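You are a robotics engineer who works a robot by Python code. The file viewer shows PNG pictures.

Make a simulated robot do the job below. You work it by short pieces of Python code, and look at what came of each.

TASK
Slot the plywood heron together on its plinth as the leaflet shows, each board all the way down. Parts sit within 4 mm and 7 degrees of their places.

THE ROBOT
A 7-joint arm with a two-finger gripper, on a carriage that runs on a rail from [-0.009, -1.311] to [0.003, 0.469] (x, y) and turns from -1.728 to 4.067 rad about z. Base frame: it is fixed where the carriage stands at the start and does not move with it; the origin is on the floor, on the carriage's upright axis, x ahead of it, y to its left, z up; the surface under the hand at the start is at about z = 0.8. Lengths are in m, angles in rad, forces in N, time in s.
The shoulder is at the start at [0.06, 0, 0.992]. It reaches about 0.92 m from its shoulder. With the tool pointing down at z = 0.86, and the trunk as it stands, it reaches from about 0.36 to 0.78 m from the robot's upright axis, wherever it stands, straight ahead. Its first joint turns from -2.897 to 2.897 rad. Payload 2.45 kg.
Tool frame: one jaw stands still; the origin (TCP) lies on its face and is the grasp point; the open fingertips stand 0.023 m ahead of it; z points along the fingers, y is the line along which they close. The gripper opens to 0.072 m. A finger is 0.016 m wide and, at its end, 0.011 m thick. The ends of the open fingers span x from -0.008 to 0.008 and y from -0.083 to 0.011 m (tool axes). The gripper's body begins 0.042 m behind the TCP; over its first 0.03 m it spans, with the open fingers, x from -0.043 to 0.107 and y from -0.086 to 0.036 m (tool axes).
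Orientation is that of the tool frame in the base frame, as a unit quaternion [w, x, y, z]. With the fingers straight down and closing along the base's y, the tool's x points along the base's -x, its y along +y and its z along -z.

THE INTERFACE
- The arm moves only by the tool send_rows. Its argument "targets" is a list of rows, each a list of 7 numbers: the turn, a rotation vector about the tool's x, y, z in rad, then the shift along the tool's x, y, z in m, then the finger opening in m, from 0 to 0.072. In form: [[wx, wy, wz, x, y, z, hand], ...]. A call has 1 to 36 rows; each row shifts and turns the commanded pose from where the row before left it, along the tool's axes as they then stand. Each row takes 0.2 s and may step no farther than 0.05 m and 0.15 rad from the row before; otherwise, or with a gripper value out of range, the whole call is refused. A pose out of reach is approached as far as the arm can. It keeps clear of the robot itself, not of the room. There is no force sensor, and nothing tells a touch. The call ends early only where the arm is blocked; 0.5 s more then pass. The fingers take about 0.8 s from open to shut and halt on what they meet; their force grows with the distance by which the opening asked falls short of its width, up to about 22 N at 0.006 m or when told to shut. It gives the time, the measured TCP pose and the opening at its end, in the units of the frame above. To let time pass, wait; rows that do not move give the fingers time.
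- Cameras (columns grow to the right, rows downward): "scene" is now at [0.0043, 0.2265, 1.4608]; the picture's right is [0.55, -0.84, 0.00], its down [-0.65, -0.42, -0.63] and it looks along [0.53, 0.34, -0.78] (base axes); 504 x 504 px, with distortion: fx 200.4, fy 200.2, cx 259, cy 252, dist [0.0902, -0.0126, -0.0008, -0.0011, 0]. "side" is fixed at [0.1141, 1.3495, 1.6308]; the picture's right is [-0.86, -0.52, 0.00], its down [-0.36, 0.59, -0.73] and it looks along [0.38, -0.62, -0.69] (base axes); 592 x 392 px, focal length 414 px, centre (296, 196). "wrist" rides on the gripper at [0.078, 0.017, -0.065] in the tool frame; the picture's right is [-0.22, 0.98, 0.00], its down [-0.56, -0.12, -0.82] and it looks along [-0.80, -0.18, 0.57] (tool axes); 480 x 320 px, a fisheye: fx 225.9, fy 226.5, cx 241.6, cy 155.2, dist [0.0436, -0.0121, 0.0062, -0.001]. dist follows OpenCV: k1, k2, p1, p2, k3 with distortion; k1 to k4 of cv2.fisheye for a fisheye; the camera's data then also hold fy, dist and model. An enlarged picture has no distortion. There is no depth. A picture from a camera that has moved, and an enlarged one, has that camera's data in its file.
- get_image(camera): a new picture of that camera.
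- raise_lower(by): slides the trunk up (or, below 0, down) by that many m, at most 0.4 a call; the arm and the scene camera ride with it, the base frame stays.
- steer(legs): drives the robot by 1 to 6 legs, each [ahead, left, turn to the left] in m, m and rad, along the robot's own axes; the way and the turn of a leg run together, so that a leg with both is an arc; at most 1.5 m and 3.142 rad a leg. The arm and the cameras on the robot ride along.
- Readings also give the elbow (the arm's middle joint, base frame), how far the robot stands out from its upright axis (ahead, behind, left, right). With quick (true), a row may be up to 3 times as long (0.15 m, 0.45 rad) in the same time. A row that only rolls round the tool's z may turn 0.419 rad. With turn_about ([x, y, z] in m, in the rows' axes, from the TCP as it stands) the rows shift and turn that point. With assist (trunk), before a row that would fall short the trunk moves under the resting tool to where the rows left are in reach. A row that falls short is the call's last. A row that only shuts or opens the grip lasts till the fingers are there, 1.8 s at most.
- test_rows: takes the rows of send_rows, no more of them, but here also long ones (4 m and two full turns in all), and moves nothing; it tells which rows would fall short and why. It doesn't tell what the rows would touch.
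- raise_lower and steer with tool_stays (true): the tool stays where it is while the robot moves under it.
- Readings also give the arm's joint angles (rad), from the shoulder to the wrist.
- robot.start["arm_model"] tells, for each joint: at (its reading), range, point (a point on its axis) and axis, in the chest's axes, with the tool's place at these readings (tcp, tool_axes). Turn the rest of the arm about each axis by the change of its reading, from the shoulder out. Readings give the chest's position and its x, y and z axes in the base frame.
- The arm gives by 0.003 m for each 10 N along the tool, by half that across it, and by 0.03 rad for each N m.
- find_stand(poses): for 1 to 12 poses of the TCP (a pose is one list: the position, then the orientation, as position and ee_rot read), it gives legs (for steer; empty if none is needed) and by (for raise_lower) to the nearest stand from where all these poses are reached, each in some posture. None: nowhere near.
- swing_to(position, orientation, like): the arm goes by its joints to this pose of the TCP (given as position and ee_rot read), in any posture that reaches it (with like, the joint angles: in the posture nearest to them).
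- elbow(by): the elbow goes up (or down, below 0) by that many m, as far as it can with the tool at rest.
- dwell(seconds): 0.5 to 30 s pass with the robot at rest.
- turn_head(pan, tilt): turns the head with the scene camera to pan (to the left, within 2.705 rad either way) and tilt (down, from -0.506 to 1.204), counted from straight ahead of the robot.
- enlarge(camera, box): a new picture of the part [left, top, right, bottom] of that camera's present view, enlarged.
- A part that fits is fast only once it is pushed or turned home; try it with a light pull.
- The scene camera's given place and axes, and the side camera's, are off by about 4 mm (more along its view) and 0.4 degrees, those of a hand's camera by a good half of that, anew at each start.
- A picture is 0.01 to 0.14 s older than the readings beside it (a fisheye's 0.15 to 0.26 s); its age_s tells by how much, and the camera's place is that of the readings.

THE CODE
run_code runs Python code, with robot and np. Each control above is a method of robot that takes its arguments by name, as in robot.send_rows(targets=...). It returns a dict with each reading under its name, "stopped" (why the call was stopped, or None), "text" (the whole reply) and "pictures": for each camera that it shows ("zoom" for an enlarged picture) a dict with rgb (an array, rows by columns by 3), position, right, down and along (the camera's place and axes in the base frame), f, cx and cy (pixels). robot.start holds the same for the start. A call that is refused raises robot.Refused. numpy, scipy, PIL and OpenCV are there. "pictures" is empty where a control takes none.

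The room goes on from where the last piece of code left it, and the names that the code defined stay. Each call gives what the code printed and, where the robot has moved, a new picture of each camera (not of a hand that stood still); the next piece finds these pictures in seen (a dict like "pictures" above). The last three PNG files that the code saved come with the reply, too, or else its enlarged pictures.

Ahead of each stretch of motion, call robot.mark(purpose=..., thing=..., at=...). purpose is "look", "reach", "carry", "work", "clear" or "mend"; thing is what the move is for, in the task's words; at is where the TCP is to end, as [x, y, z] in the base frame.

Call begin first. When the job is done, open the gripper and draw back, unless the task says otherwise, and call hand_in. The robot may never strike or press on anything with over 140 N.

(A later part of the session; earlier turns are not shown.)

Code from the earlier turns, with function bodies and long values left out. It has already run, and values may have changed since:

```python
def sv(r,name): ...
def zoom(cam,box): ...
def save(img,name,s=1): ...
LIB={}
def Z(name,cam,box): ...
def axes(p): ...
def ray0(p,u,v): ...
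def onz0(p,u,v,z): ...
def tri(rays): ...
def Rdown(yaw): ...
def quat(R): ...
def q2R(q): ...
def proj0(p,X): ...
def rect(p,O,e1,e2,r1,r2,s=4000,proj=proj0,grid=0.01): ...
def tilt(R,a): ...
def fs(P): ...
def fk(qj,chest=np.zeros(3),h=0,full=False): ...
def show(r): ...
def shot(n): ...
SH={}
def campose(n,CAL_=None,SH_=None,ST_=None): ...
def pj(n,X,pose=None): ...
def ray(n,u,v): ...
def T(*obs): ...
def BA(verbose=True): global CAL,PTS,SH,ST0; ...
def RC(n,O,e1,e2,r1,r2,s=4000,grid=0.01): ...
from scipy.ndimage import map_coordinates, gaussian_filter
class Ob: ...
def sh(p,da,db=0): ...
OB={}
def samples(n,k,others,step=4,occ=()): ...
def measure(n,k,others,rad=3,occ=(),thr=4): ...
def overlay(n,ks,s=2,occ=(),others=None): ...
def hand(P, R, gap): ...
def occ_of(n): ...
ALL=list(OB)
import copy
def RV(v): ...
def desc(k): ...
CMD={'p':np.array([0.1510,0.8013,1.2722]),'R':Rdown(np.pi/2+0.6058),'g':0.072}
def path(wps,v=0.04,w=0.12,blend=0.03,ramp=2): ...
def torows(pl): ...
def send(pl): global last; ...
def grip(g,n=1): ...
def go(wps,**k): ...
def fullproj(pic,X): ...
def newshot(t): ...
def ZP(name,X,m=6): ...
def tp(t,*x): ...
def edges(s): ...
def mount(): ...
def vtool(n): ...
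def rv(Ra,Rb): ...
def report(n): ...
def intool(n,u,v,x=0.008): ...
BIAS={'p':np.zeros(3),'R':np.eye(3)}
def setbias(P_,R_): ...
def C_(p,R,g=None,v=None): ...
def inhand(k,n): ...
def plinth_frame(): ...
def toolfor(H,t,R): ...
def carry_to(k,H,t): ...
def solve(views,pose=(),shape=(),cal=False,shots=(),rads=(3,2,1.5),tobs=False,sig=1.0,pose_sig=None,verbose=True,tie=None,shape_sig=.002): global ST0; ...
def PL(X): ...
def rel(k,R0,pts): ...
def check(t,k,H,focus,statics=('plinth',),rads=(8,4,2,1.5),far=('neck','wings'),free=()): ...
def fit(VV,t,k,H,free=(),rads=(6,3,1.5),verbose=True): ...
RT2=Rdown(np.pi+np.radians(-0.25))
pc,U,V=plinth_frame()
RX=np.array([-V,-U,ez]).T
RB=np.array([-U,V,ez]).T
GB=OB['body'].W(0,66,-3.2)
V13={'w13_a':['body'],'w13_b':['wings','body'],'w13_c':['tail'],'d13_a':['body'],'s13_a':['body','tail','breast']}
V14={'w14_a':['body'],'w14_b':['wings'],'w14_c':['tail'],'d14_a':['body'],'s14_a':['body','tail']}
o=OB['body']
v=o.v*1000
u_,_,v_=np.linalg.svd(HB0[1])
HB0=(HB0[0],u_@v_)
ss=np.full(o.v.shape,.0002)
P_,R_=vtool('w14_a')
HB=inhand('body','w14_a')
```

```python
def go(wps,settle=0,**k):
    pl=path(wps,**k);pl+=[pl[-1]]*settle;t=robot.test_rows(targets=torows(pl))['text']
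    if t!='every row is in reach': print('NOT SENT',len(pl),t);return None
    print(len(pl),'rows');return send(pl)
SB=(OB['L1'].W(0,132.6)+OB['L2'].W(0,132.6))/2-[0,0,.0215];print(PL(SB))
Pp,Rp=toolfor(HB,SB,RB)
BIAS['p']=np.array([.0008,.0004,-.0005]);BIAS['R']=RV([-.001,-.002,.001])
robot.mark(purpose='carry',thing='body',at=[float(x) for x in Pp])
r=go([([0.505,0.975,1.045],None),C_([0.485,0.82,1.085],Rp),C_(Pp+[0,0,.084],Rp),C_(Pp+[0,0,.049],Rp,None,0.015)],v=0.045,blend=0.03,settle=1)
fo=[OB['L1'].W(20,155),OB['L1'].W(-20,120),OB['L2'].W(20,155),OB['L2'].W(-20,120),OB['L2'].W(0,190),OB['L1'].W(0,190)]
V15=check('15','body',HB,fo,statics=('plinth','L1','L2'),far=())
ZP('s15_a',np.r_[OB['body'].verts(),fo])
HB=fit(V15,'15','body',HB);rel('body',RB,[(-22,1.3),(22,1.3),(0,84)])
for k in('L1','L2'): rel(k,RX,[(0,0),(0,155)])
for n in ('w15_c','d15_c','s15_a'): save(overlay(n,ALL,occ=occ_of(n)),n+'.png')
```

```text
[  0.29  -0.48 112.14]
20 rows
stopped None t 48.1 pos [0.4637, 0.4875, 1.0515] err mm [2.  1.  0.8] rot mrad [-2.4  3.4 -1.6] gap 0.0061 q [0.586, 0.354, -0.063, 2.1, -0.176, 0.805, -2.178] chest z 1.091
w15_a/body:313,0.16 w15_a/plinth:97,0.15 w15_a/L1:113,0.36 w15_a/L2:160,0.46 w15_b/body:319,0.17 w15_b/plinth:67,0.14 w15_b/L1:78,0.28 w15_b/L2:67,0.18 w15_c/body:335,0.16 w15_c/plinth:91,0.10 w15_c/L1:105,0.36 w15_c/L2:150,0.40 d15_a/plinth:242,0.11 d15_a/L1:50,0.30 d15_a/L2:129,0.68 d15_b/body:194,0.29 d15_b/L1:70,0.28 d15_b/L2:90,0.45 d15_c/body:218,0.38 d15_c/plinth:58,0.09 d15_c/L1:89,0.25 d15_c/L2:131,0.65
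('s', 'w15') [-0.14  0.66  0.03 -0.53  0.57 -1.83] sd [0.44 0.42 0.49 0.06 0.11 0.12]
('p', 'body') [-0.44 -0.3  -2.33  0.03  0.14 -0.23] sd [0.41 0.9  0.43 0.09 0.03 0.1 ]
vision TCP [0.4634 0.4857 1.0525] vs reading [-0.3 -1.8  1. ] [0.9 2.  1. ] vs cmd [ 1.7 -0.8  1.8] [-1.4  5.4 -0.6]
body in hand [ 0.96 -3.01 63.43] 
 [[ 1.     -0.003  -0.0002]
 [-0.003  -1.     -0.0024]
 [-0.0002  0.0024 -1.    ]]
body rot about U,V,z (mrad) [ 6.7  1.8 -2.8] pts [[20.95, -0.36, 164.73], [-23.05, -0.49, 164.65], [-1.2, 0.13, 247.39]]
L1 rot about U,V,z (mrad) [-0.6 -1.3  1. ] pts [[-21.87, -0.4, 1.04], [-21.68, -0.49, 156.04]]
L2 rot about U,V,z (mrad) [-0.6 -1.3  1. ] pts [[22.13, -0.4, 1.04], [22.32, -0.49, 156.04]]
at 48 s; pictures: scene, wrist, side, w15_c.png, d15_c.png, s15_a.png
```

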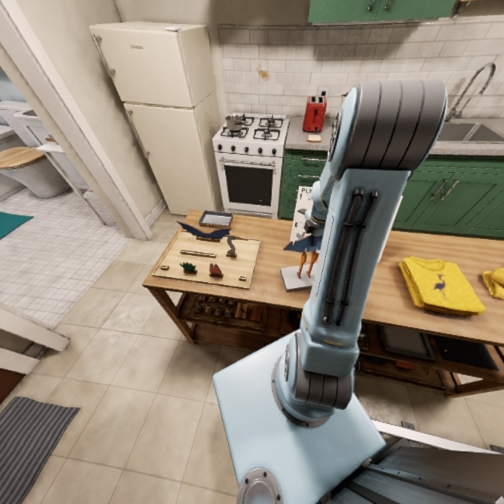

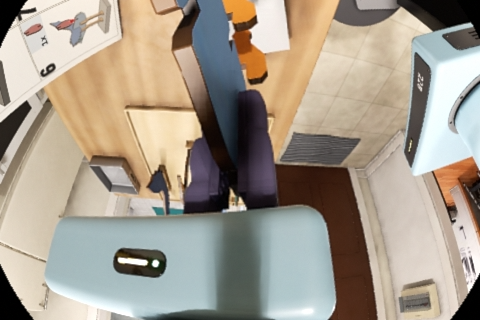

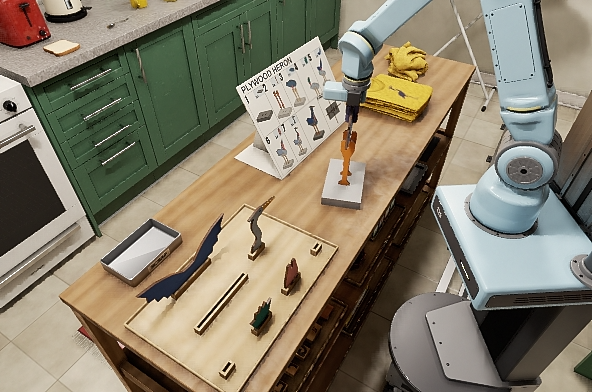

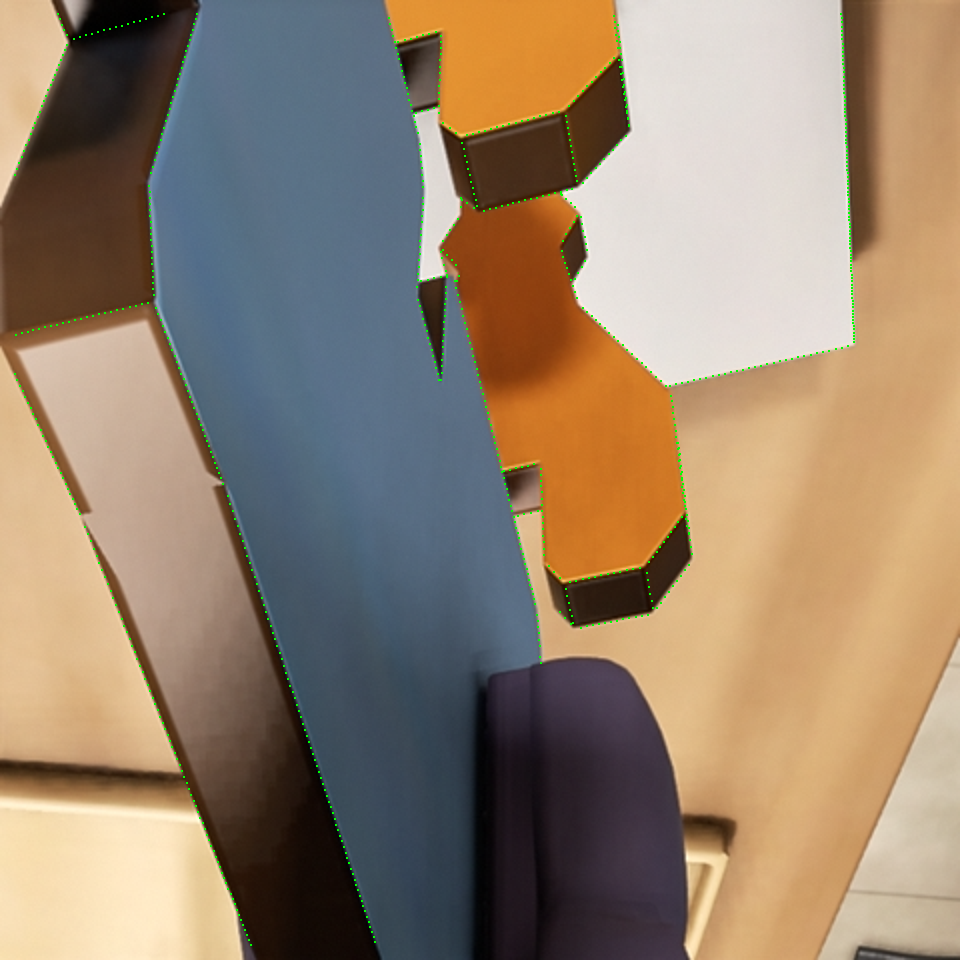

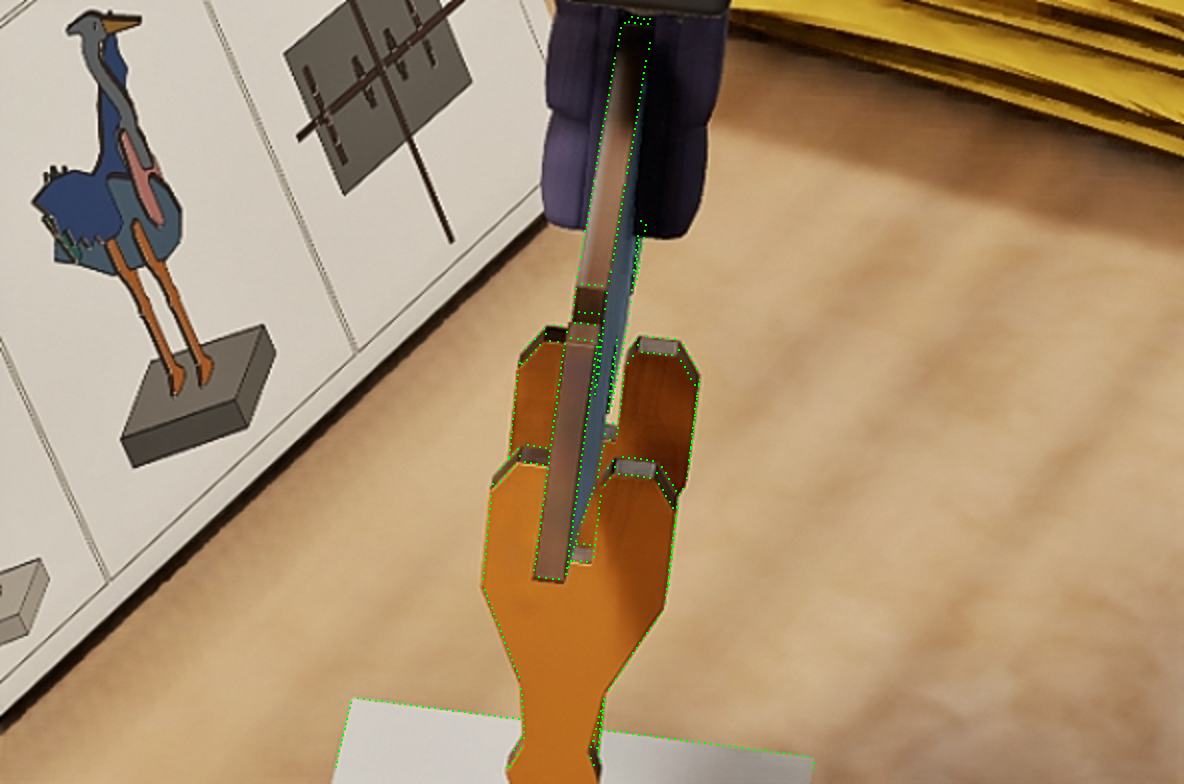

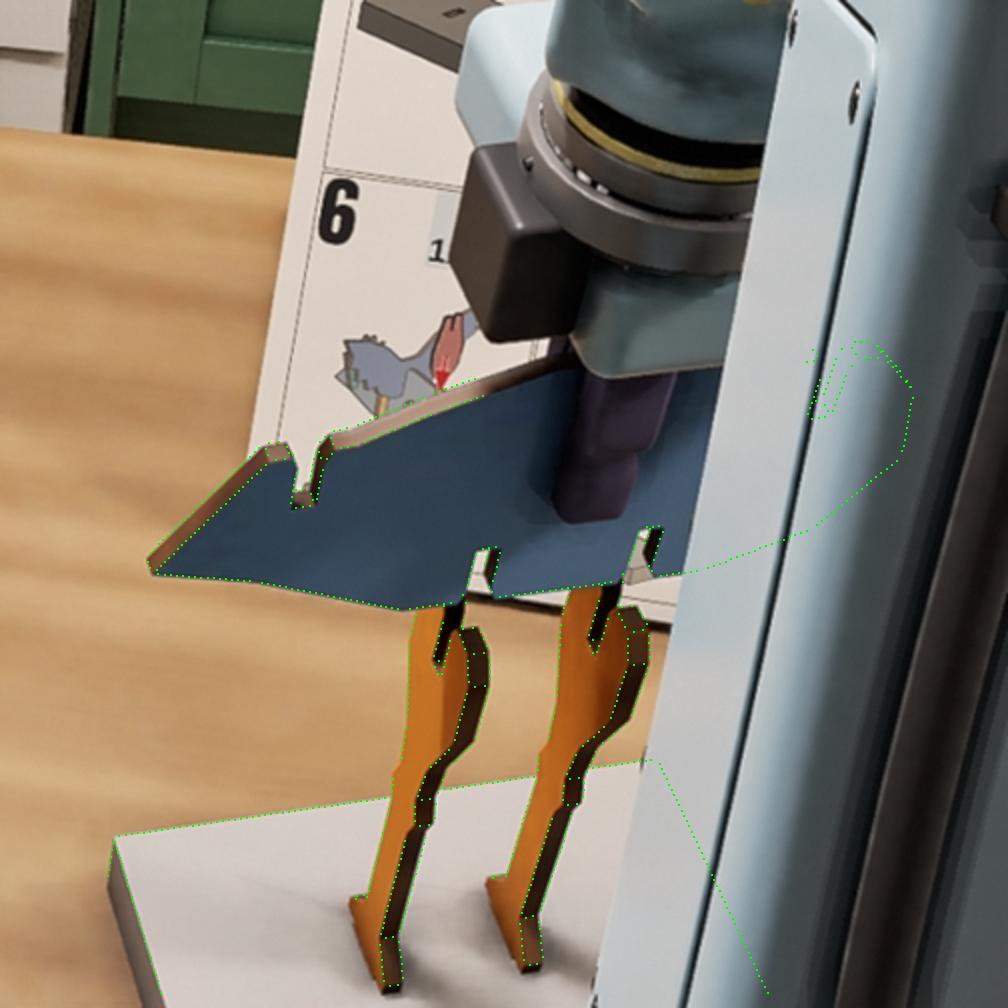

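```python
V15['s15_a']=['body','L1','L2'];V15['s12_a']=['L1','L2','plinth']
solve(V15,pose=['body','L1','L2'],shots=['w15','s15'],rads=(2.5,1.5),pose_sig={m:[.01]*3+[.0005]*3 for m in('L1','L2')})
P_,R_=report('w15_a');HB=inhand('body','w15_a');rel('body',RB,[(-22,1.3),(22,1.3),(0,84)])
for k in('L1','L2'): rel(k,RX,[(0,0),(0,155)])
```

```text
w15_a/body:314,0.16 w15_a/plinth:98,0.16 w15_a/L1:113,0.37 w15_a/L2:162,0.35 w15_b/body:317,0.16 w15_b/plinth:67,0.17 w15_b/L1:78,0.25 w15_b/L2:67,0.22 w15_c/body:334,0.15 w15_c/plinth:91,0.14 w15_c/L1:107,0.32 w15_c/L2:151,0.31 d15_a/plinth:242,0.11 d15_a/L1:54,0.27 d15_a/L2:134,0.36 d15_b/body:194,0.30 d15_b/L1:70,0.25 d15_b/L2:89,0.30 d15_c/body:217,0.41 d15_c/plinth:58,0.09 d15_c/L1:93,0.25 d15_c/L2:132,0.39 s15_a/body:207,0.25 s15_a/L1:138,0.20 s15_a/L2:133,0.24 s12_a/L1:136,0.15 s12_a/L2:134,0.17 s12_a/plinth:196,0.07
('s', 'w15') [-0.52  1.01  0.28 -0.72  0.38 -1.72] sd [0.53 0.48 0.52 0.08 0.16 0.12]
('s', 's15') [-0.    0.21 -0.16 -0.07 -0.22 -0.22] sd [0.41 0.38 0.57 0.31 0.31 0.36]
('p', 'body') [ 0.05  0.2   0.91  0.04  0.1  -0.13] sd [0.41 0.86 0.48 0.09 0.03 0.11]
('p', 'L1') [-0.65 -1.19 -0.84  0.08 -0.07 -0.09] sd [0.83 0.7  2.98 0.09 0.1  0.08]
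('p', 'L2') [ 0.08  0.86 -1.3  -0.36  0.   -0.29] sd [0.78 0.61 3.19 0.07 0.09 0.07]
vision TCP [0.4635 0.4858 1.0523] vs reading [-0.2 -1.7  0.8] [1.3 2.4 1.2] vs cmd [ 1.8 -0.7  1.6] [-1.1  5.8 -0.4]
body in hand [ 0.99 -2.98 63.37] 
 [[ 1.     -0.0037 -0.0005]
 [-0.0037 -1.     -0.002 ]
 [-0.0005  0.002  -1.    ]]
body rot about U,V,z (mrad) [ 6.7  2.  -1.9] pts [[20.9, -0.29, 164.6], [-23.1, -0.37, 164.51], [-1.26, 0.22, 247.26]]
L1 rot about U,V,z (mrad) [ 0.6 -0.6  0.1] pts [[-21.8, -0.48, 0.95], [-21.71, -0.39, 155.95]]
L2 rot about U,V,z (mrad) [-1.5 -1.3 -0.3] pts [[22.12, -0.04, 0.75], [22.33, -0.27, 155.75]]
at 48 s; pictures: none, as the robot has not moved
```

```python
setbias(P_,R_)
SB=(OB['L1'].W(0,132.6)+OB['L2'].W(0,132.6))/2-[0,0,.0215]
Pp,Rp=toolfor(HB,SB,RB)
robot.mark(purpose='work',thing='body',at=[float(x) for x in Pp])
r=go([C_(Pp+[0,0,.046],Rp,None,0.005),C_(Pp+[0,0,.016],Rp,None,0.0075),C_(Pp-.0004*V,Rp,None,.006),C_(Pp+[0,0,-.003]-.001*V,Rp,None,.003)],ramp=0,blend=0,settle=1)
fo=[OB['L1'].W(20,155),OB['L1'].W(-20,100),OB['L2'].W(20,155),OB['L2'].W(-20,100),OB['L2'].W(0,190),OB['L1'].W(0,190)]
V16=check('16','body',HB,fo,statics=('plinth','L1','L2'),far=())
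ZP('s16_a',np.r_[OB['body'].verts(),fo]);V16['s16_a']=['body','L1','L2']
HBb=fit(V16,'16','body',HB,free=('L1','L2'));rel('body',RB,[(-22,21.5),(22,21.5),(0,84)])
for k in('L1','L2'): rel(k,RX,[(0,0),(0,132.6)])
for n in ('w16_c','d16_c','s16_a'): save(overlay(n,ALL,occ=occ_of(n)),n+'.png')
```

```text
10 rows
stopped None t 50.3 pos [0.4615, 0.4874, 1.0019] err mm [ 1.6 -0.   5.6] rot mrad [-2.7 -6.9  3.6] gap 0.0061 q [0.602, 0.445, -0.045, 2.161, -0.113, 0.609, -2.138] chest z 1.0909
w16_a/body:266,0.15 w16_a/plinth:91,0.15 w16_a/L1:126,0.27 w16_a/L2:61,0.18 w16_b/body:200,0.17 w16_b/plinth:65,0.23 w16_b/L1:88,0.19 w16_b/L2:26,0.19 w16_c/body:266,0.15 w16_c/plinth:91,0.14 w16_c/L1:126,0.27 w16_c/L2:61,0.18 d16_a/body:58,0.22 d16_a/plinth:242,0.11 d16_a/L1:51,0.26 d16_a/L2:132,0.32 d16_b/body:167,0.29 d16_b/plinth:77,0.09 d16_b/L1:56,0.26 d16_b/L2:143,0.27 d16_c/body:183,0.31 d16_c/plinth:69,0.11 d16_c/L1:49,0.23 d16_c/L2:139,0.32 s16_a/body:167,0.31 s16_a/L1:97,0.15 s16_a/L2:103,0.14
('s', 'w16') [ 0.54 -2.53 -1.5  -1.49 -1.99 -0.97] sd [0.65 0.56 0.65 0.09 0.17 0.13]
('p', 'body') [ 0.9   7.32 -0.01  1.58  0.03  1.6 ] sd [0.71 1.56 0.56 0.14 0.05 0.11]
('p', 'L1') [-5.41  3.69  5.6   0.13 -0.07 -0.1 ] sd [1.48 0.67 5.47 0.08 0.13 0.16]
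('p', 'L2') [-4.36  6.    0.2   0.12  0.05 -0.04] sd [1.19 0.67 5.83 0.07 0.12 0.09]
vision TCP [0.4621 0.4864 1.0004] vs reading [ 0.6 -1.  -1.5] [ 2.6  2.6 -0.6] vs cmd [ 2.2 -1.1  4.1] [-0.1 -4.3  3.1]
body in hand [ 0.74 -2.93 63.03] 
 [[ 1.     -0.0045  0.0039]
 [-0.0045 -1.     -0.0016]
 [ 0.0039  0.0016 -1.    ]]
body rot about U,V,z (mrad) [-10.3   2.    4.3] pts [[21.91, -0.83, 133.29], [-22.09, -0.64, 133.2], [-0.21, -1.38, 195.74]]
L1 rot about U,V,z (mrad) [-3.1  4.8  5.7] pts [[-21.73, -0.61, 0.85], [-22.37, -1.02, 133.45]]
L2 rot about U,V,z (mrad) [-7.5  3.  -0.1] pts [[22.07, -0.16, 0.71], [21.67, -1.15, 133.3]]
at 50 s; pictures: scene, wrist, side, w16_c.png, d16_c.png, s16_a.png
```

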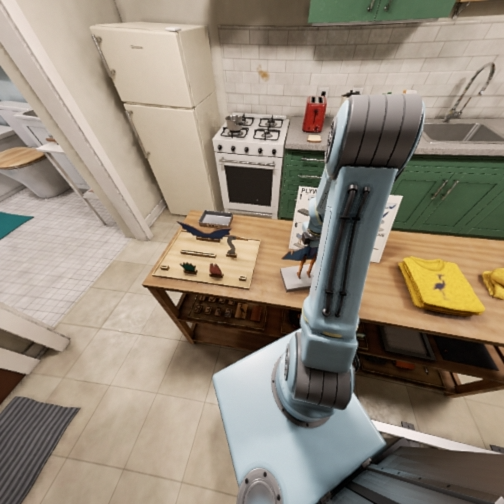

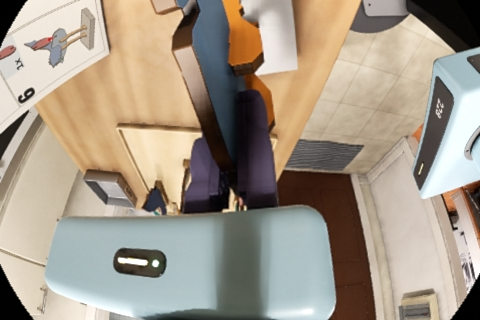

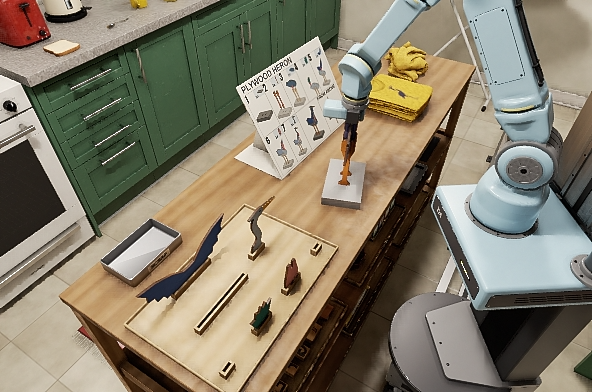

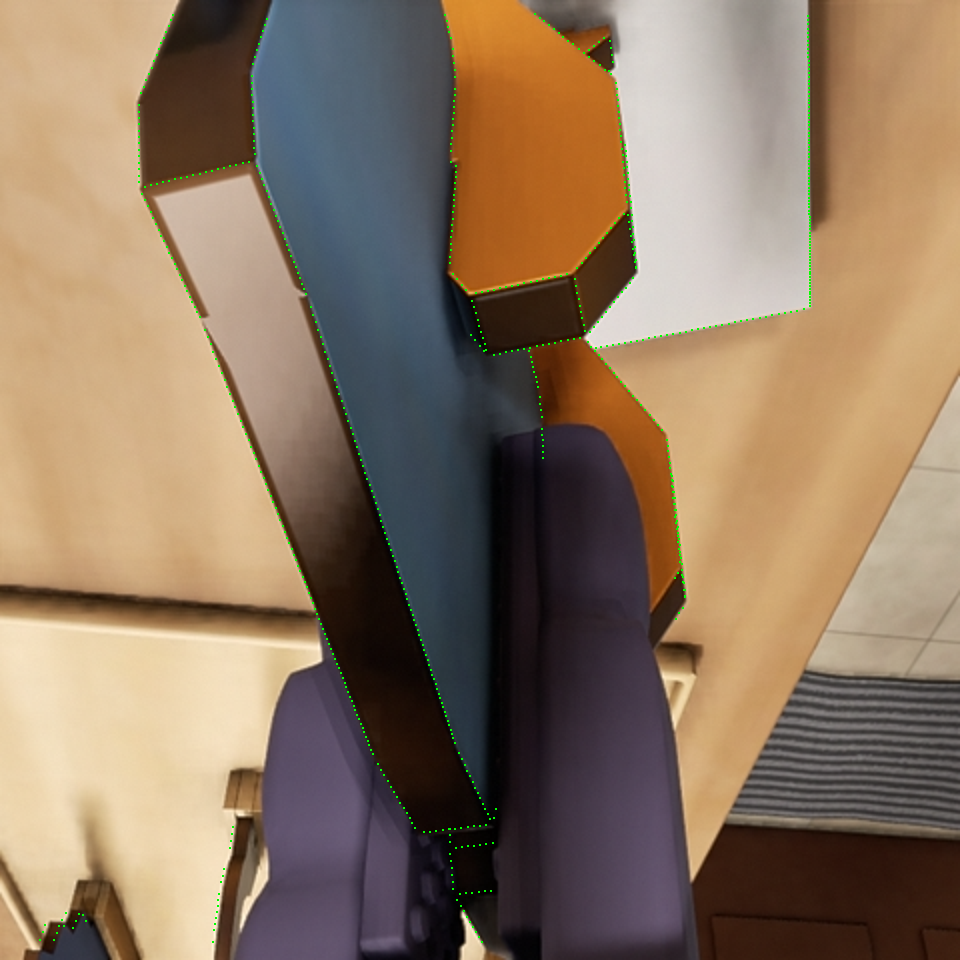

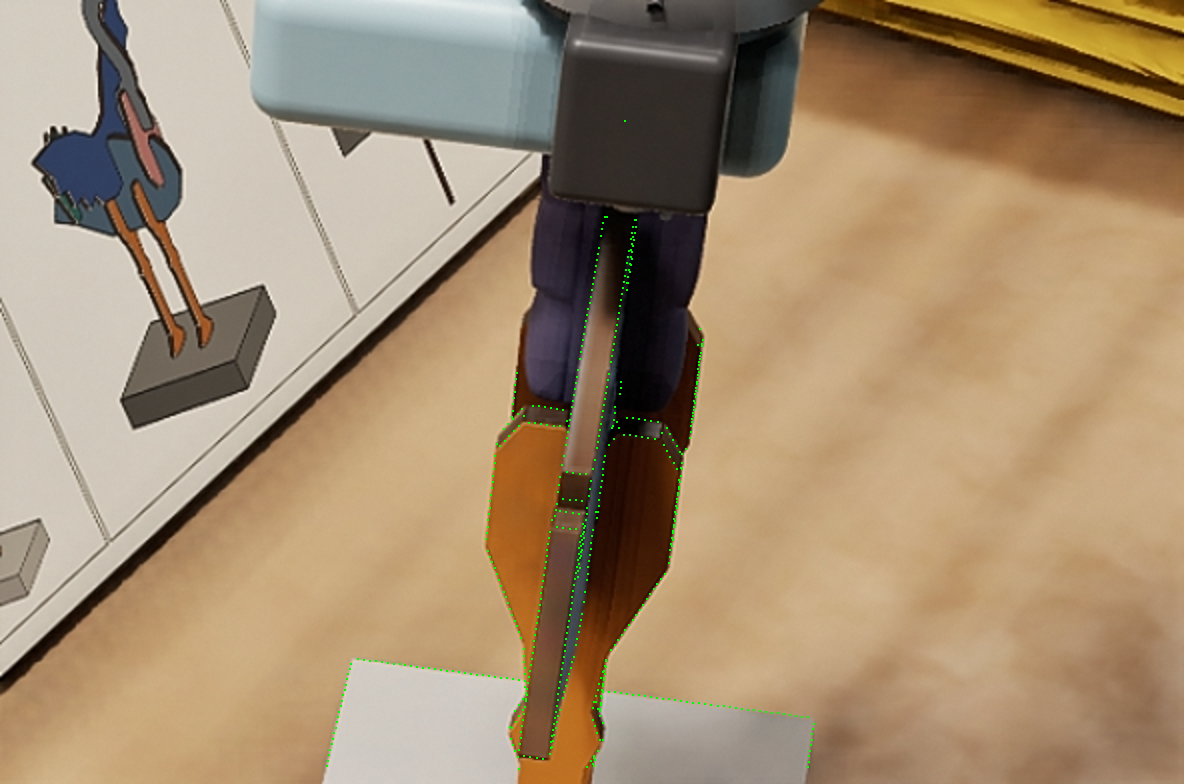

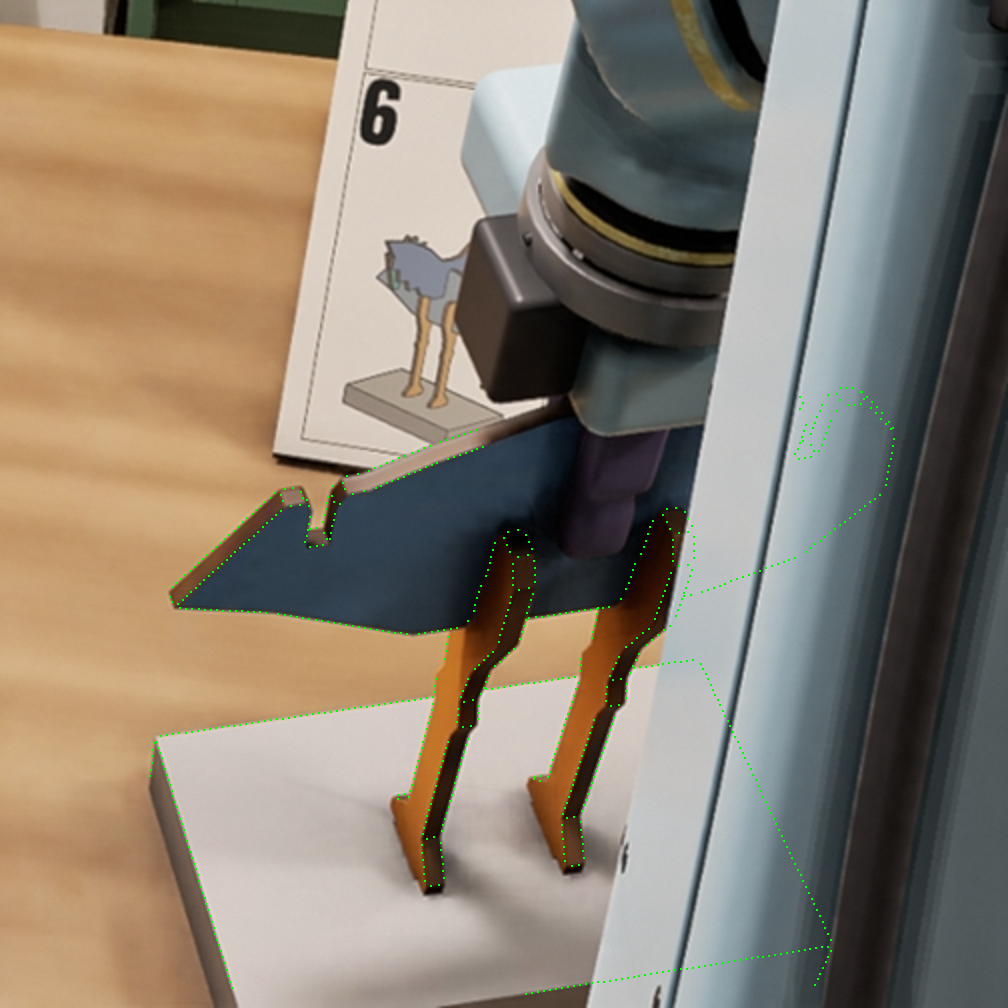

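```python
robot.mark(purpose='clear',thing='body',at=[0.459,0.486,1.075])
p0=CMD['p']+[0,0,.004]+0.0015*V
r=send([(p0,CMD['R'],0.0)]);r=grip(0.018)
BIAS['p']=np.array([-.0005,0.0,0.0]);BIAS['R']=RV([-.004,.001,0])
GT=OB['tail'].W(0,75,-3.2);print(GT)
robot.mark(purpose='reach',thing='tail',at=[float(x) for x in GT])
r=go([(p0-0.003*V+[0,0,.01],None,0.018,0.01),(p0-0.003*V+[0,0,.08],None,0.018,0.03),C_([0.43,0.72,1.07],RT2,0.022),C_(GT+[-0.004,0,.09],RT2,0.022),C_(GT+[-0.004,0,.04],RT2,0.022,.02)],v=0.045,blend=0.025,settle=1)
newshot('17')
ZP('w17_a',OB['tail'].verts());ZP('w17_b',np.array([OB['wings'].W(0,55),OB['wings'].W(-136,110),OB['wings'].W(-50,30),OB['wings'].W(60,90)]))
al=np.r_[OB['body'].verts(),OB['plinth'].verts()]
ZP('s17_a',al);ZP('d17_a',al)
solve({n:['tail','wings'] for n in('w17_a','w17_b')},shots=['w17'],rads=(10,6,3,1.5))
P_,R_=report('w17_a');print('face in tool',[R_.T@(OB['tail'].W(a,b,-3)-P_)*1000 for a,b in((0,77),(30,57),(-30,57))])
for n in ('w17_a','s17_a','d17_a'): save(overlay(n,ALL,occ=occ_of(n)),n+'.png')
```

```text
stopped None t 50.8 pos [0.4635, 0.4884, 1.0011] err mm [2.2 0.5 0.8] rot mrad [-2.4  0.4  3.7] gap 0.0061 q [0.6, 0.447, -0.045, 2.152, -0.119, 0.621, -2.14] chest z 1.0905
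stopped None t 51.4 pos [0.4644, 0.4884, 1.0004] err mm [3.1 0.5 0.1] rot mrad [-2.4  0.4  3.7] gap 0.0181 q [0.6, 0.45, -0.045, 2.154, -0.117, 0.618, -2.138] chest z 1.0913
[0.4133 0.9917 0.8759]
21 rows
stopped None t 55.9 pos [0.4105, 0.9912, 0.9156] err mm [ 0.7 -0.5 -0.3] rot mrad [-2.6  2.4 -1.3] gap 0.0219 q [-0.342, 0.942, -0.01, 1.417, -0.225, 0.909, -0.874] chest z 1.0918
w17_a/tail:256,0.21 w17_b/wings:264,0.13
('s', 'w17') [-0.01 -0.07  0.06 -0.12 -1.33  1.07] sd [0.95 0.65 0.51 0.09 0.17 0.15]
vision TCP [0.409  0.9906 0.9131] vs reading [-1.5 -0.6 -2.5] [ 3.4 -1.6  1. ] vs cmd [-0.8 -1.1 -2.8] [ 0.8  0.8 -0.3]
face in tool [array([-0.9734, -4.4428, 35.2098]), array([29.1163, -4.3875, 55.0746]), array([-30.8831,  -4.4316,  55.3445])]
at 56 s; pictures: scene, wrist, side, w17_a.png, s17_a.png, d17_a.png
```

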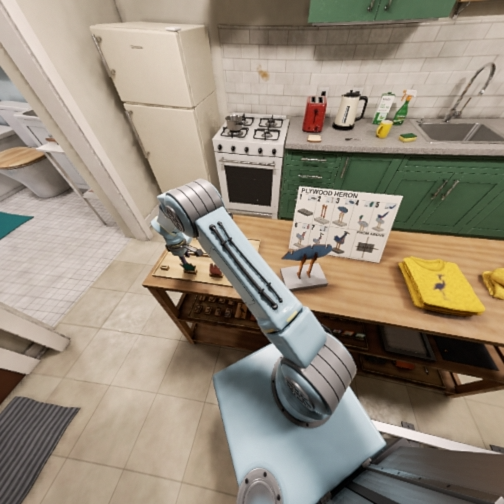

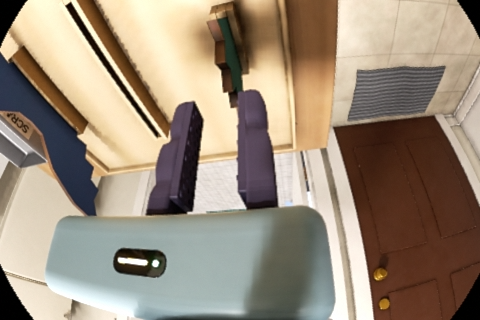

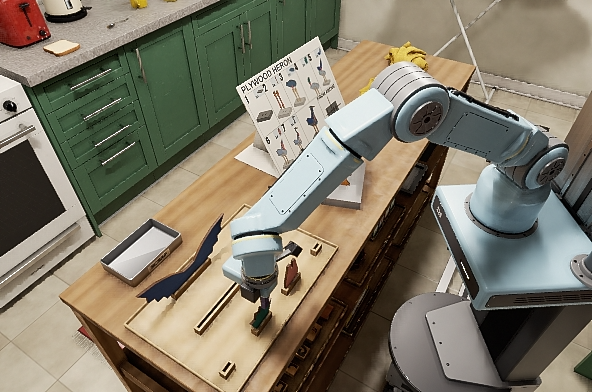

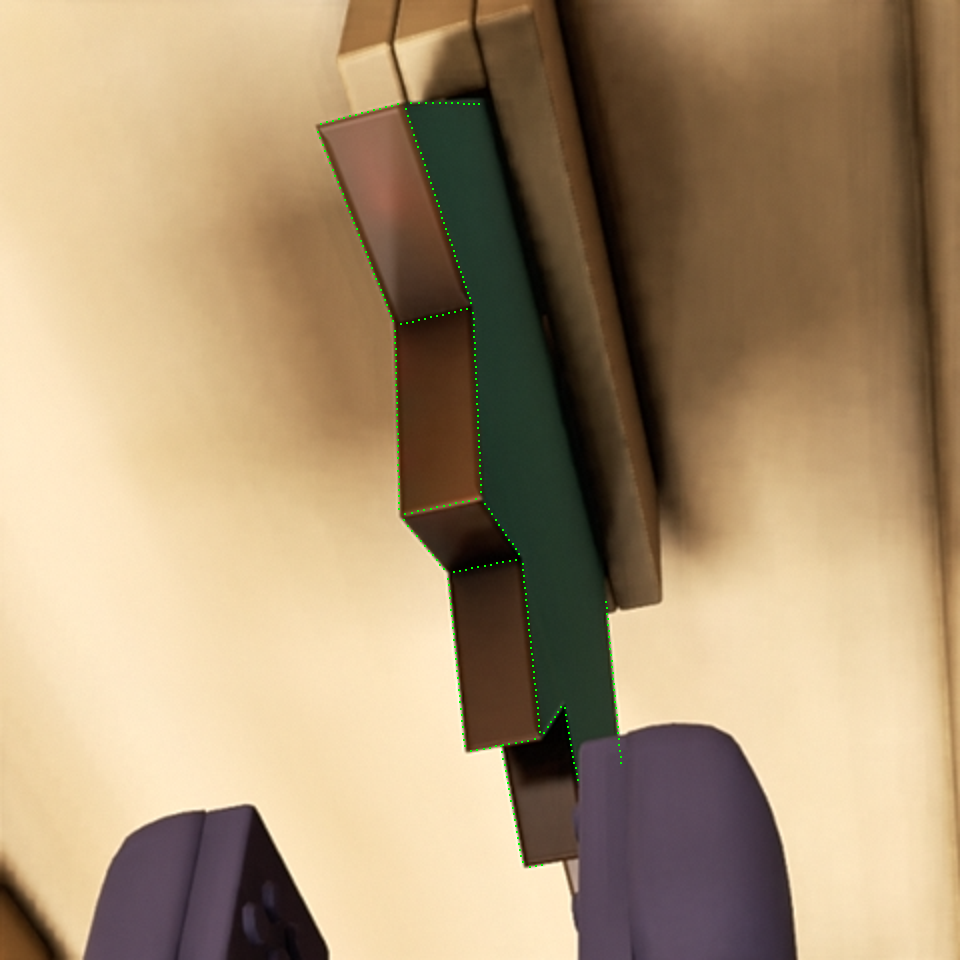

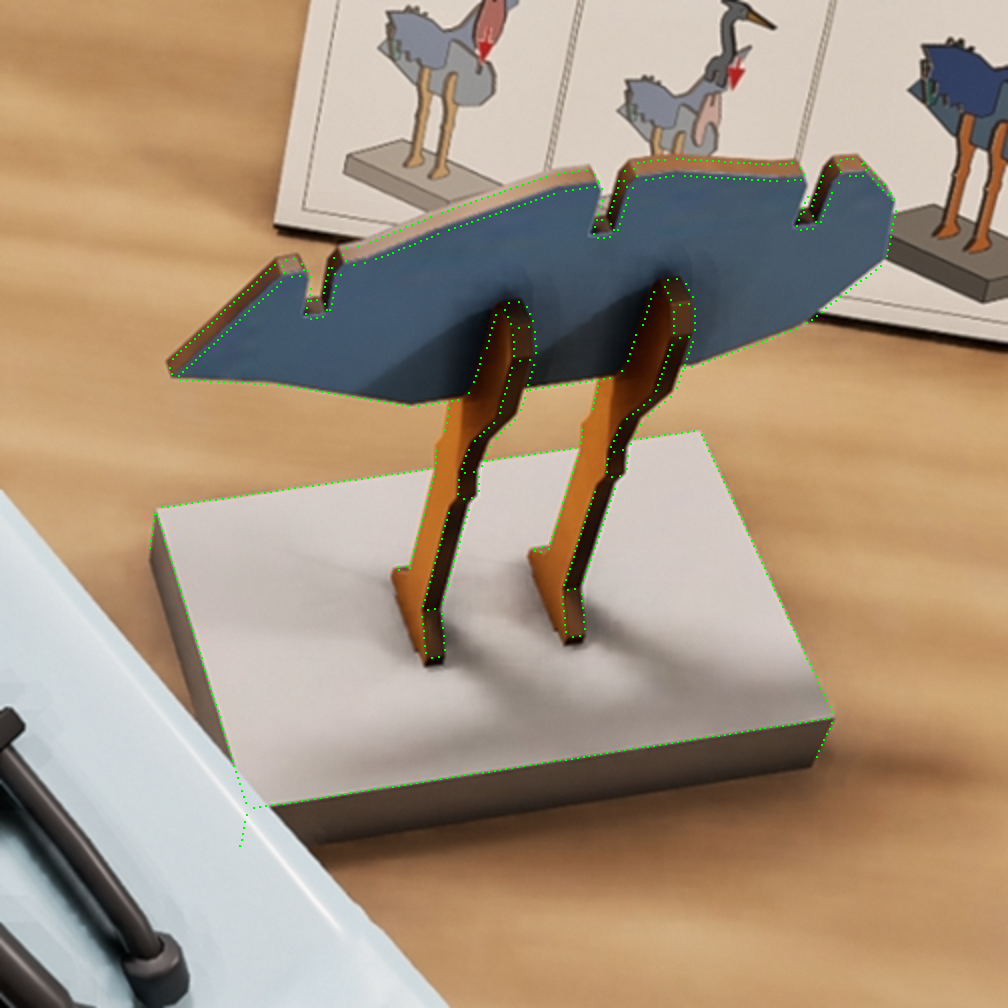

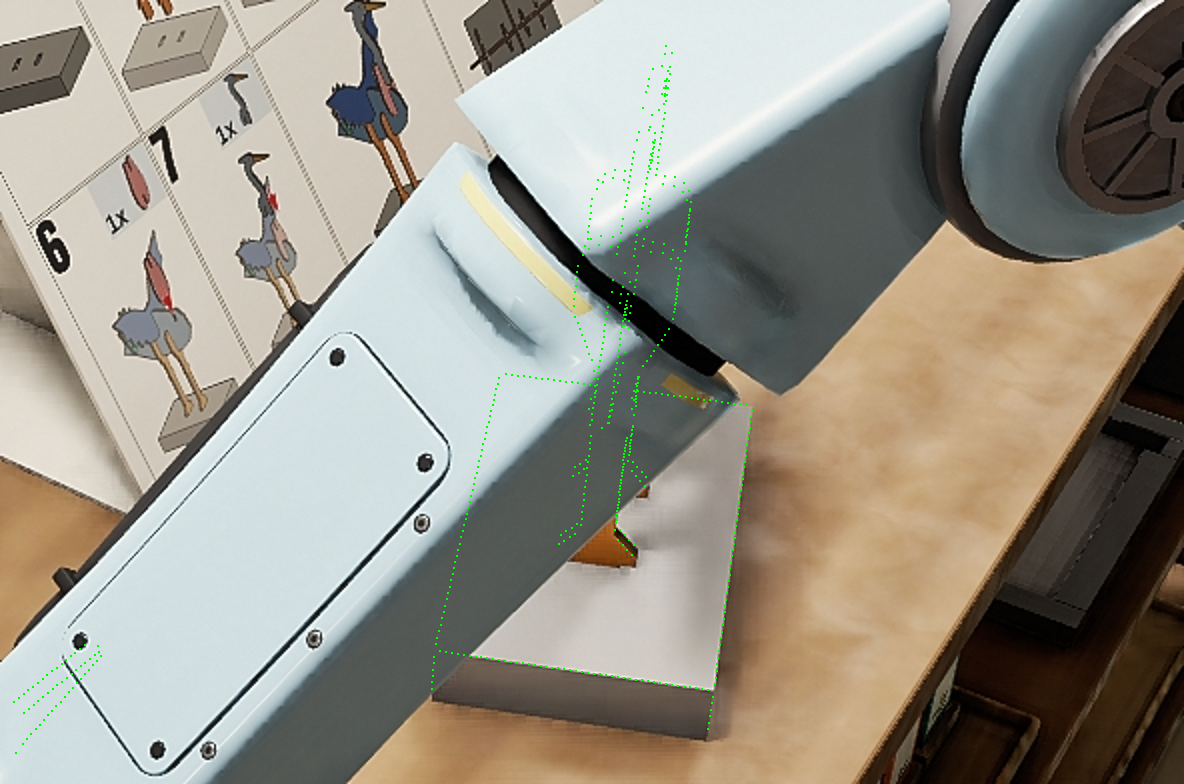

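```python
solve({'s17_a':['plinth']},shots=['s17'],verbose=False)
ps={'body':[.02]*3+[.001,.001,.0002],'L1':[.02]*3+[.0002]*3,'L2':[.02]*3+[.0002]*3}
solve({'s17_a':['body','L1','L2']},pose=['body','L1','L2'],pose_sig=ps,rads=(3,1.5),verbose=False)
rel('body',RB,[(-75,46.2),(0,63.2),(58.3,55)])
for k in('L1','L2'): rel(k,RX,[(0,0),(0,132.6)])
setbias(P_,R_);BIAS['p'][2]+=.001
r=go([C_(GT+[-.0015,0,.018],RT2,0.018),C_(GT,RT2,0.018)],v=0.016)
r=grip(0.0)
newshot('18')
ZP('w18_a',OB['tail'].verts());ZP('w18_b',np.array([OB['wings'].W(0,55),OB['wings'].W(-136,110),OB['wings'].W(-50,30),OB['wings'].W(60,90)]));ZP('d18_a',OB['tail'].verts());ZP('s18_a',np.r_[OB['tail'].verts(),OB['breast'].verts()])
V18={'w18_a':['tail'],'w18_b':['wings'],'d18_a':['tail'],'s18_a':['tail','breast']}
solve({a:b for a,b in V18.items() if a[0]=='w'},shots=['w18'],rads=(12,8,4),verbose=False)
solve(V18,shots=['w18','s18'],pose=['tail'],rads=(5,3,1.5))
report('w18_a');HT=inhand('tail','w18_a');print(desc('tail'))
for n in ('w18_a','s18_a'): save(overlay(n,ALL,occ=occ_of(n)),n+'.png')
```

```text
body rot about U,V,z (mrad) [ 3.3 -1.5  1.2] pts [[75.11, 0.21, 157.9], [0.14, 0.36, 175.02], [-58.17, 0.4, 166.91]]
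L1 rot about U,V,z (mrad) [4.1 0.8 2.4] pts [[-21.76, -0.57, 0.89], [-21.86, -0.03, 133.49]]
L2 rot about U,V,z (mrad) [ 0.8 -0.3  1.2] pts [[22.11, -0.14, 0.71], [22.15, -0.03, 133.31]]
5 rows
stopped None t 57.2 pos [0.4141, 0.9944, 0.8783] err mm [0.1 1.5 0.6] rot mrad [-3.4 -0.6  1.2] gap 0.0183 q [-0.34, 1.016, -0.01, 1.384, -0.218, 0.866, -0.86] chest z 1.0918
stopped None t 58.0 pos [0.4144, 0.9945, 0.8784] err mm [0.4 1.6 0.7] rot mrad [-2.  -2.   1.2] gap 0.006 q [-0.34, 1.016, -0.01, 1.384, -0.218, 0.864, -0.859] chest z 1.0918
w18_a/tail:123,0.25 w18_b/wings:125,0.27 d18_a/tail:48,0.24 s18_a/tail:63,0.17 s18_a/breast:28,0.12
('s', 'w18') [ 0.21 -0.27  0.94  0.41 -1.5   0.05] sd [1.15 1.04 0.96 0.23 0.25 0.29]
('s', 's18') [-0.17  0.18 -0.02  0.04  0.07  0.04] sd [0.42 0.39 0.65 0.34 0.34 0.39]
('p', 'tail') [-4.02 -5.93 -3.35  0.5  -0.79 -0.15] sd [6.4  4.82 3.35 0.32 0.37 0.23]
vision TCP [0.4126 0.9947 0.8772] vs reading [-1.8  0.2 -1.2] [ 1.   2.  -3.1] vs cmd [-1.4  1.8 -0.5] [-1.1 -0.  -1.9]
tail in hand [ 3.24 -2.88 76.5 ] 
 [[ 1.      0.0028 -0.0038]
 [ 0.0028 -1.     -0.0063]
 [-0.0038  0.0063 -1.    ]]
tail t=[0.4156 0.9913 0.8007] yaw(normal)=-0.50 up=[0.0055 0.0056 1.    ]
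at 58 s; pictures: scene, wrist, side, w18_a.png, s18_a.png
```

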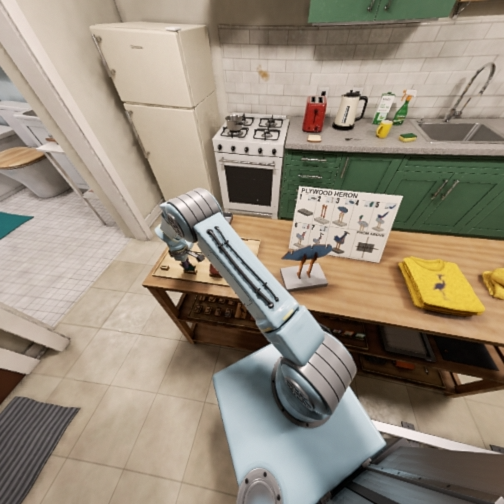

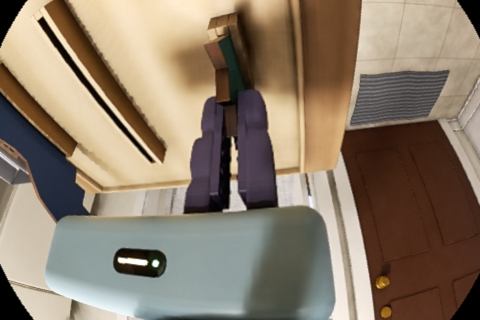

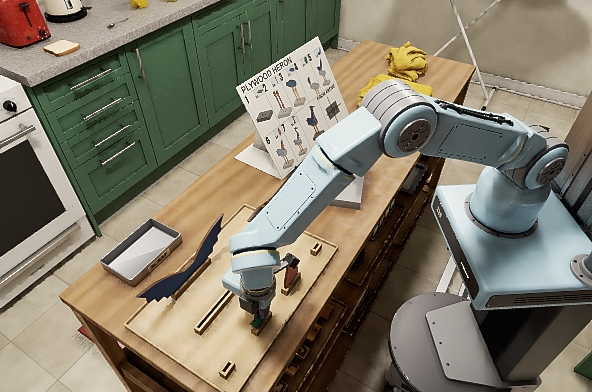

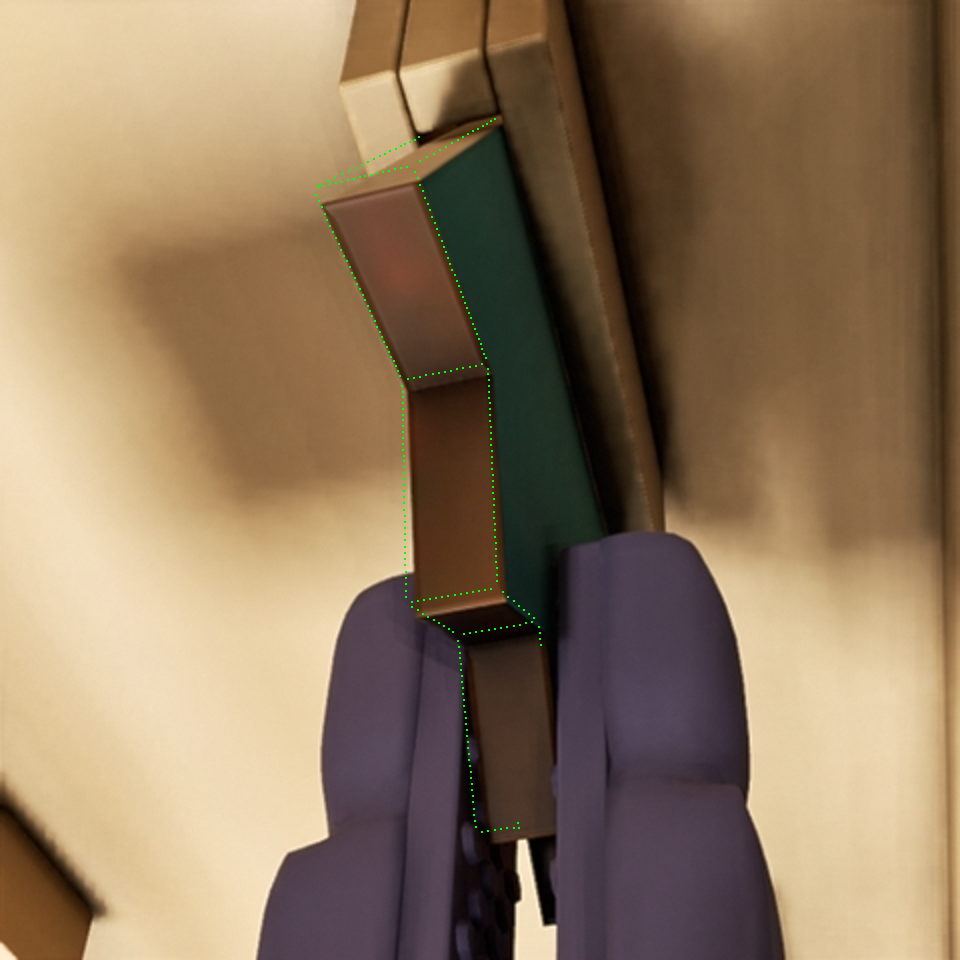

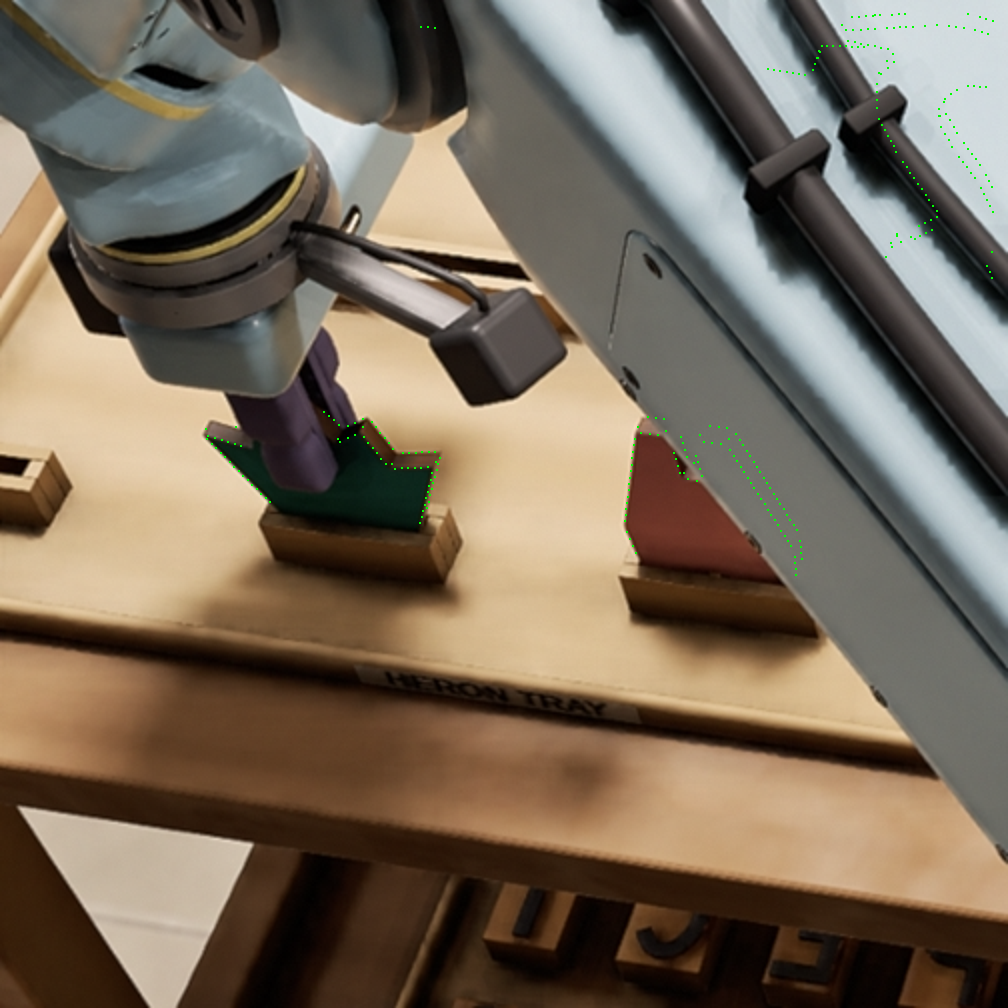

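```python
def gradimg(n):
    p=LIB[n]
    if 'gx' not in p:
        g=gaussian_filter(p['rgb'].astype(np.float32),(1.2,1.2,0));p['gy'],p['gx']=np.gradient(g,axis=(0,1))
    return p['gx'],p['gy']
def coarse(ns,k,ra=4,rb=4,rd=1,step=.25,apply=True):
    o=OB[k];A=np.arange(-ra,ra+.01,step);B=np.arange(-rb,rb+.01,step);D=np.arange(-rd,rd+.01,.25)
    G=np.array(np.meshgrid(A,D,B,indexing='ij')).reshape(3,-1).T/1000;sc=np.zeros(len(G))
    for n in ns:
        S=samples(n,k,list(OB),step=8,occ=occ_of(n))
        if S is None: continue
        I,J,X,p,uv=S;d=uv[J]-uv[I];d/=np.linalg.norm(d,axis=1)[:,None];gx,gy=gradimg(n);H,W=gx.shape[:2]
        q=pj(n,(X[None]+(G@o.R.T)[:,None]).reshape(-1,3)).reshape(len(G),-1,2);u=np.clip(q[...,0].astype(int),0,W-1);v=np.clip(q[...,1].astype(int),0,H-1)
        sc+=np.sqrt(np.minimum(np.linalg.norm(gx[v,u]*-d[:,1,None]+gy[v,u]*d[:,0,None],axis=2),25)).sum(1)
    b=G[sc.argmax()]
    if apply: o.t=o.t+o.R@b
    return b*1000
def held(ns,k,H,ra=4,rb=4):
    """pose in the hand from wrist pictures alone"""
    P_,R_=vtool(ns[0]);OB[k].t=P_+R_@H[0];OB[k].R=R_@H[1];print('coarse',coarse(ns,k,ra,rb))
    solve({n:[k] for n in ns},pose=[k],rads=(3,2,1.5),pose_sig={k:[.004,.02,.004,.003,.001,.003]});return inhand(k,ns[0])
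FL=np.diag([1.,-1,-1])
HT=held(['w18_a'],'tail',(np.array([.003,-.003,.0765]),FL))
robot.mark(purpose='carry',thing='tail',at=[0.44,0.56,1.04])
r=go([(CMD['p']+[0,0,.027],None,None,.009),(CMD['p']+[0,0,.055],None,None,.018)],ramp=1,blend=0)
newshot('19');carry_to('tail',HT,'19');o=OB['tail'];o.zmin=o.t[2]+.025
ZP('w19_a',o.verts());ZP('d19_a',o.verts());ZP('s19_a',o.verts())
print(coarse(['d19_a','s19_a'],'tail',4,5,3,.5));solve({'d19_a':['tail'],'s19_a':['tail']},pose=['tail'],pose_sig={'tail':[.004]*3+[.003]*3})
save(np.hstack([RC(n,o.W(0,0,-3),o.R[:,0],o.R[:,2],(-.04,.04),(-.005,.08),7000) for n in('s19_a','d19_a')]),'b.png')
keep=(o.t.copy(),o.R.copy());o.zmin=None;HT=held(['w19_a'],'tail',HT);save(overlay('w19_a',ALL,occ=occ_of('w19_a')),'c.png');o.t,o.R=keep
```

```text
coarse [-0.25 -0.25  1.25]
w18_a/tail:205,0.24
('p', 'tail') [ 0.2  -8.84 -0.66  0.36  0.12 -0.47] sd [3.29 2.87 2.72 0.19 0.23 0.21]
tail in hand [ 3.11 -2.87 75.72] 
 [[ 1.      0.0007 -0.0088]
 [ 0.0007 -1.      0.0002]
 [-0.0088 -0.0002 -1.    ]]
6 rows
stopped None t 59.7 pos [0.4156, 0.9943, 0.933] err mm [1.6 1.4 0.3] rot mrad [-2.  -2.   1.2] gap 0.006 q [-0.353, 0.929, -0.035, 1.381, -0.225, 0.976, -0.913] chest z 1.0915
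[-0.5 -1.  -1.5]
d19_a/tail:58,0.31 s19_a/tail:62,0.26
('p', 'tail') [-0.22  2.66  0.73 -0.04 -0.27  0.09] sd [3.79 3.2  2.95 0.21 0.24 0.18]
coarse [0. 0. 0.]
w19_a/tail:268,0.32
('p', 'tail') [-2.08 -1.17  1.04  0.06 -0.17 -0.07] sd [1.47 2.79 1.67 0.19 0.08 0.19]
tail in hand [ 3.17 -2.7  75.79] 
 [[ 0.9999 -0.0004 -0.01  ]
 [-0.0004 -1.     -0.0019]
 [-0.01    0.0019 -0.9999]]
at 60 s; pictures: scene, wrist, side, b.png, c.png
```

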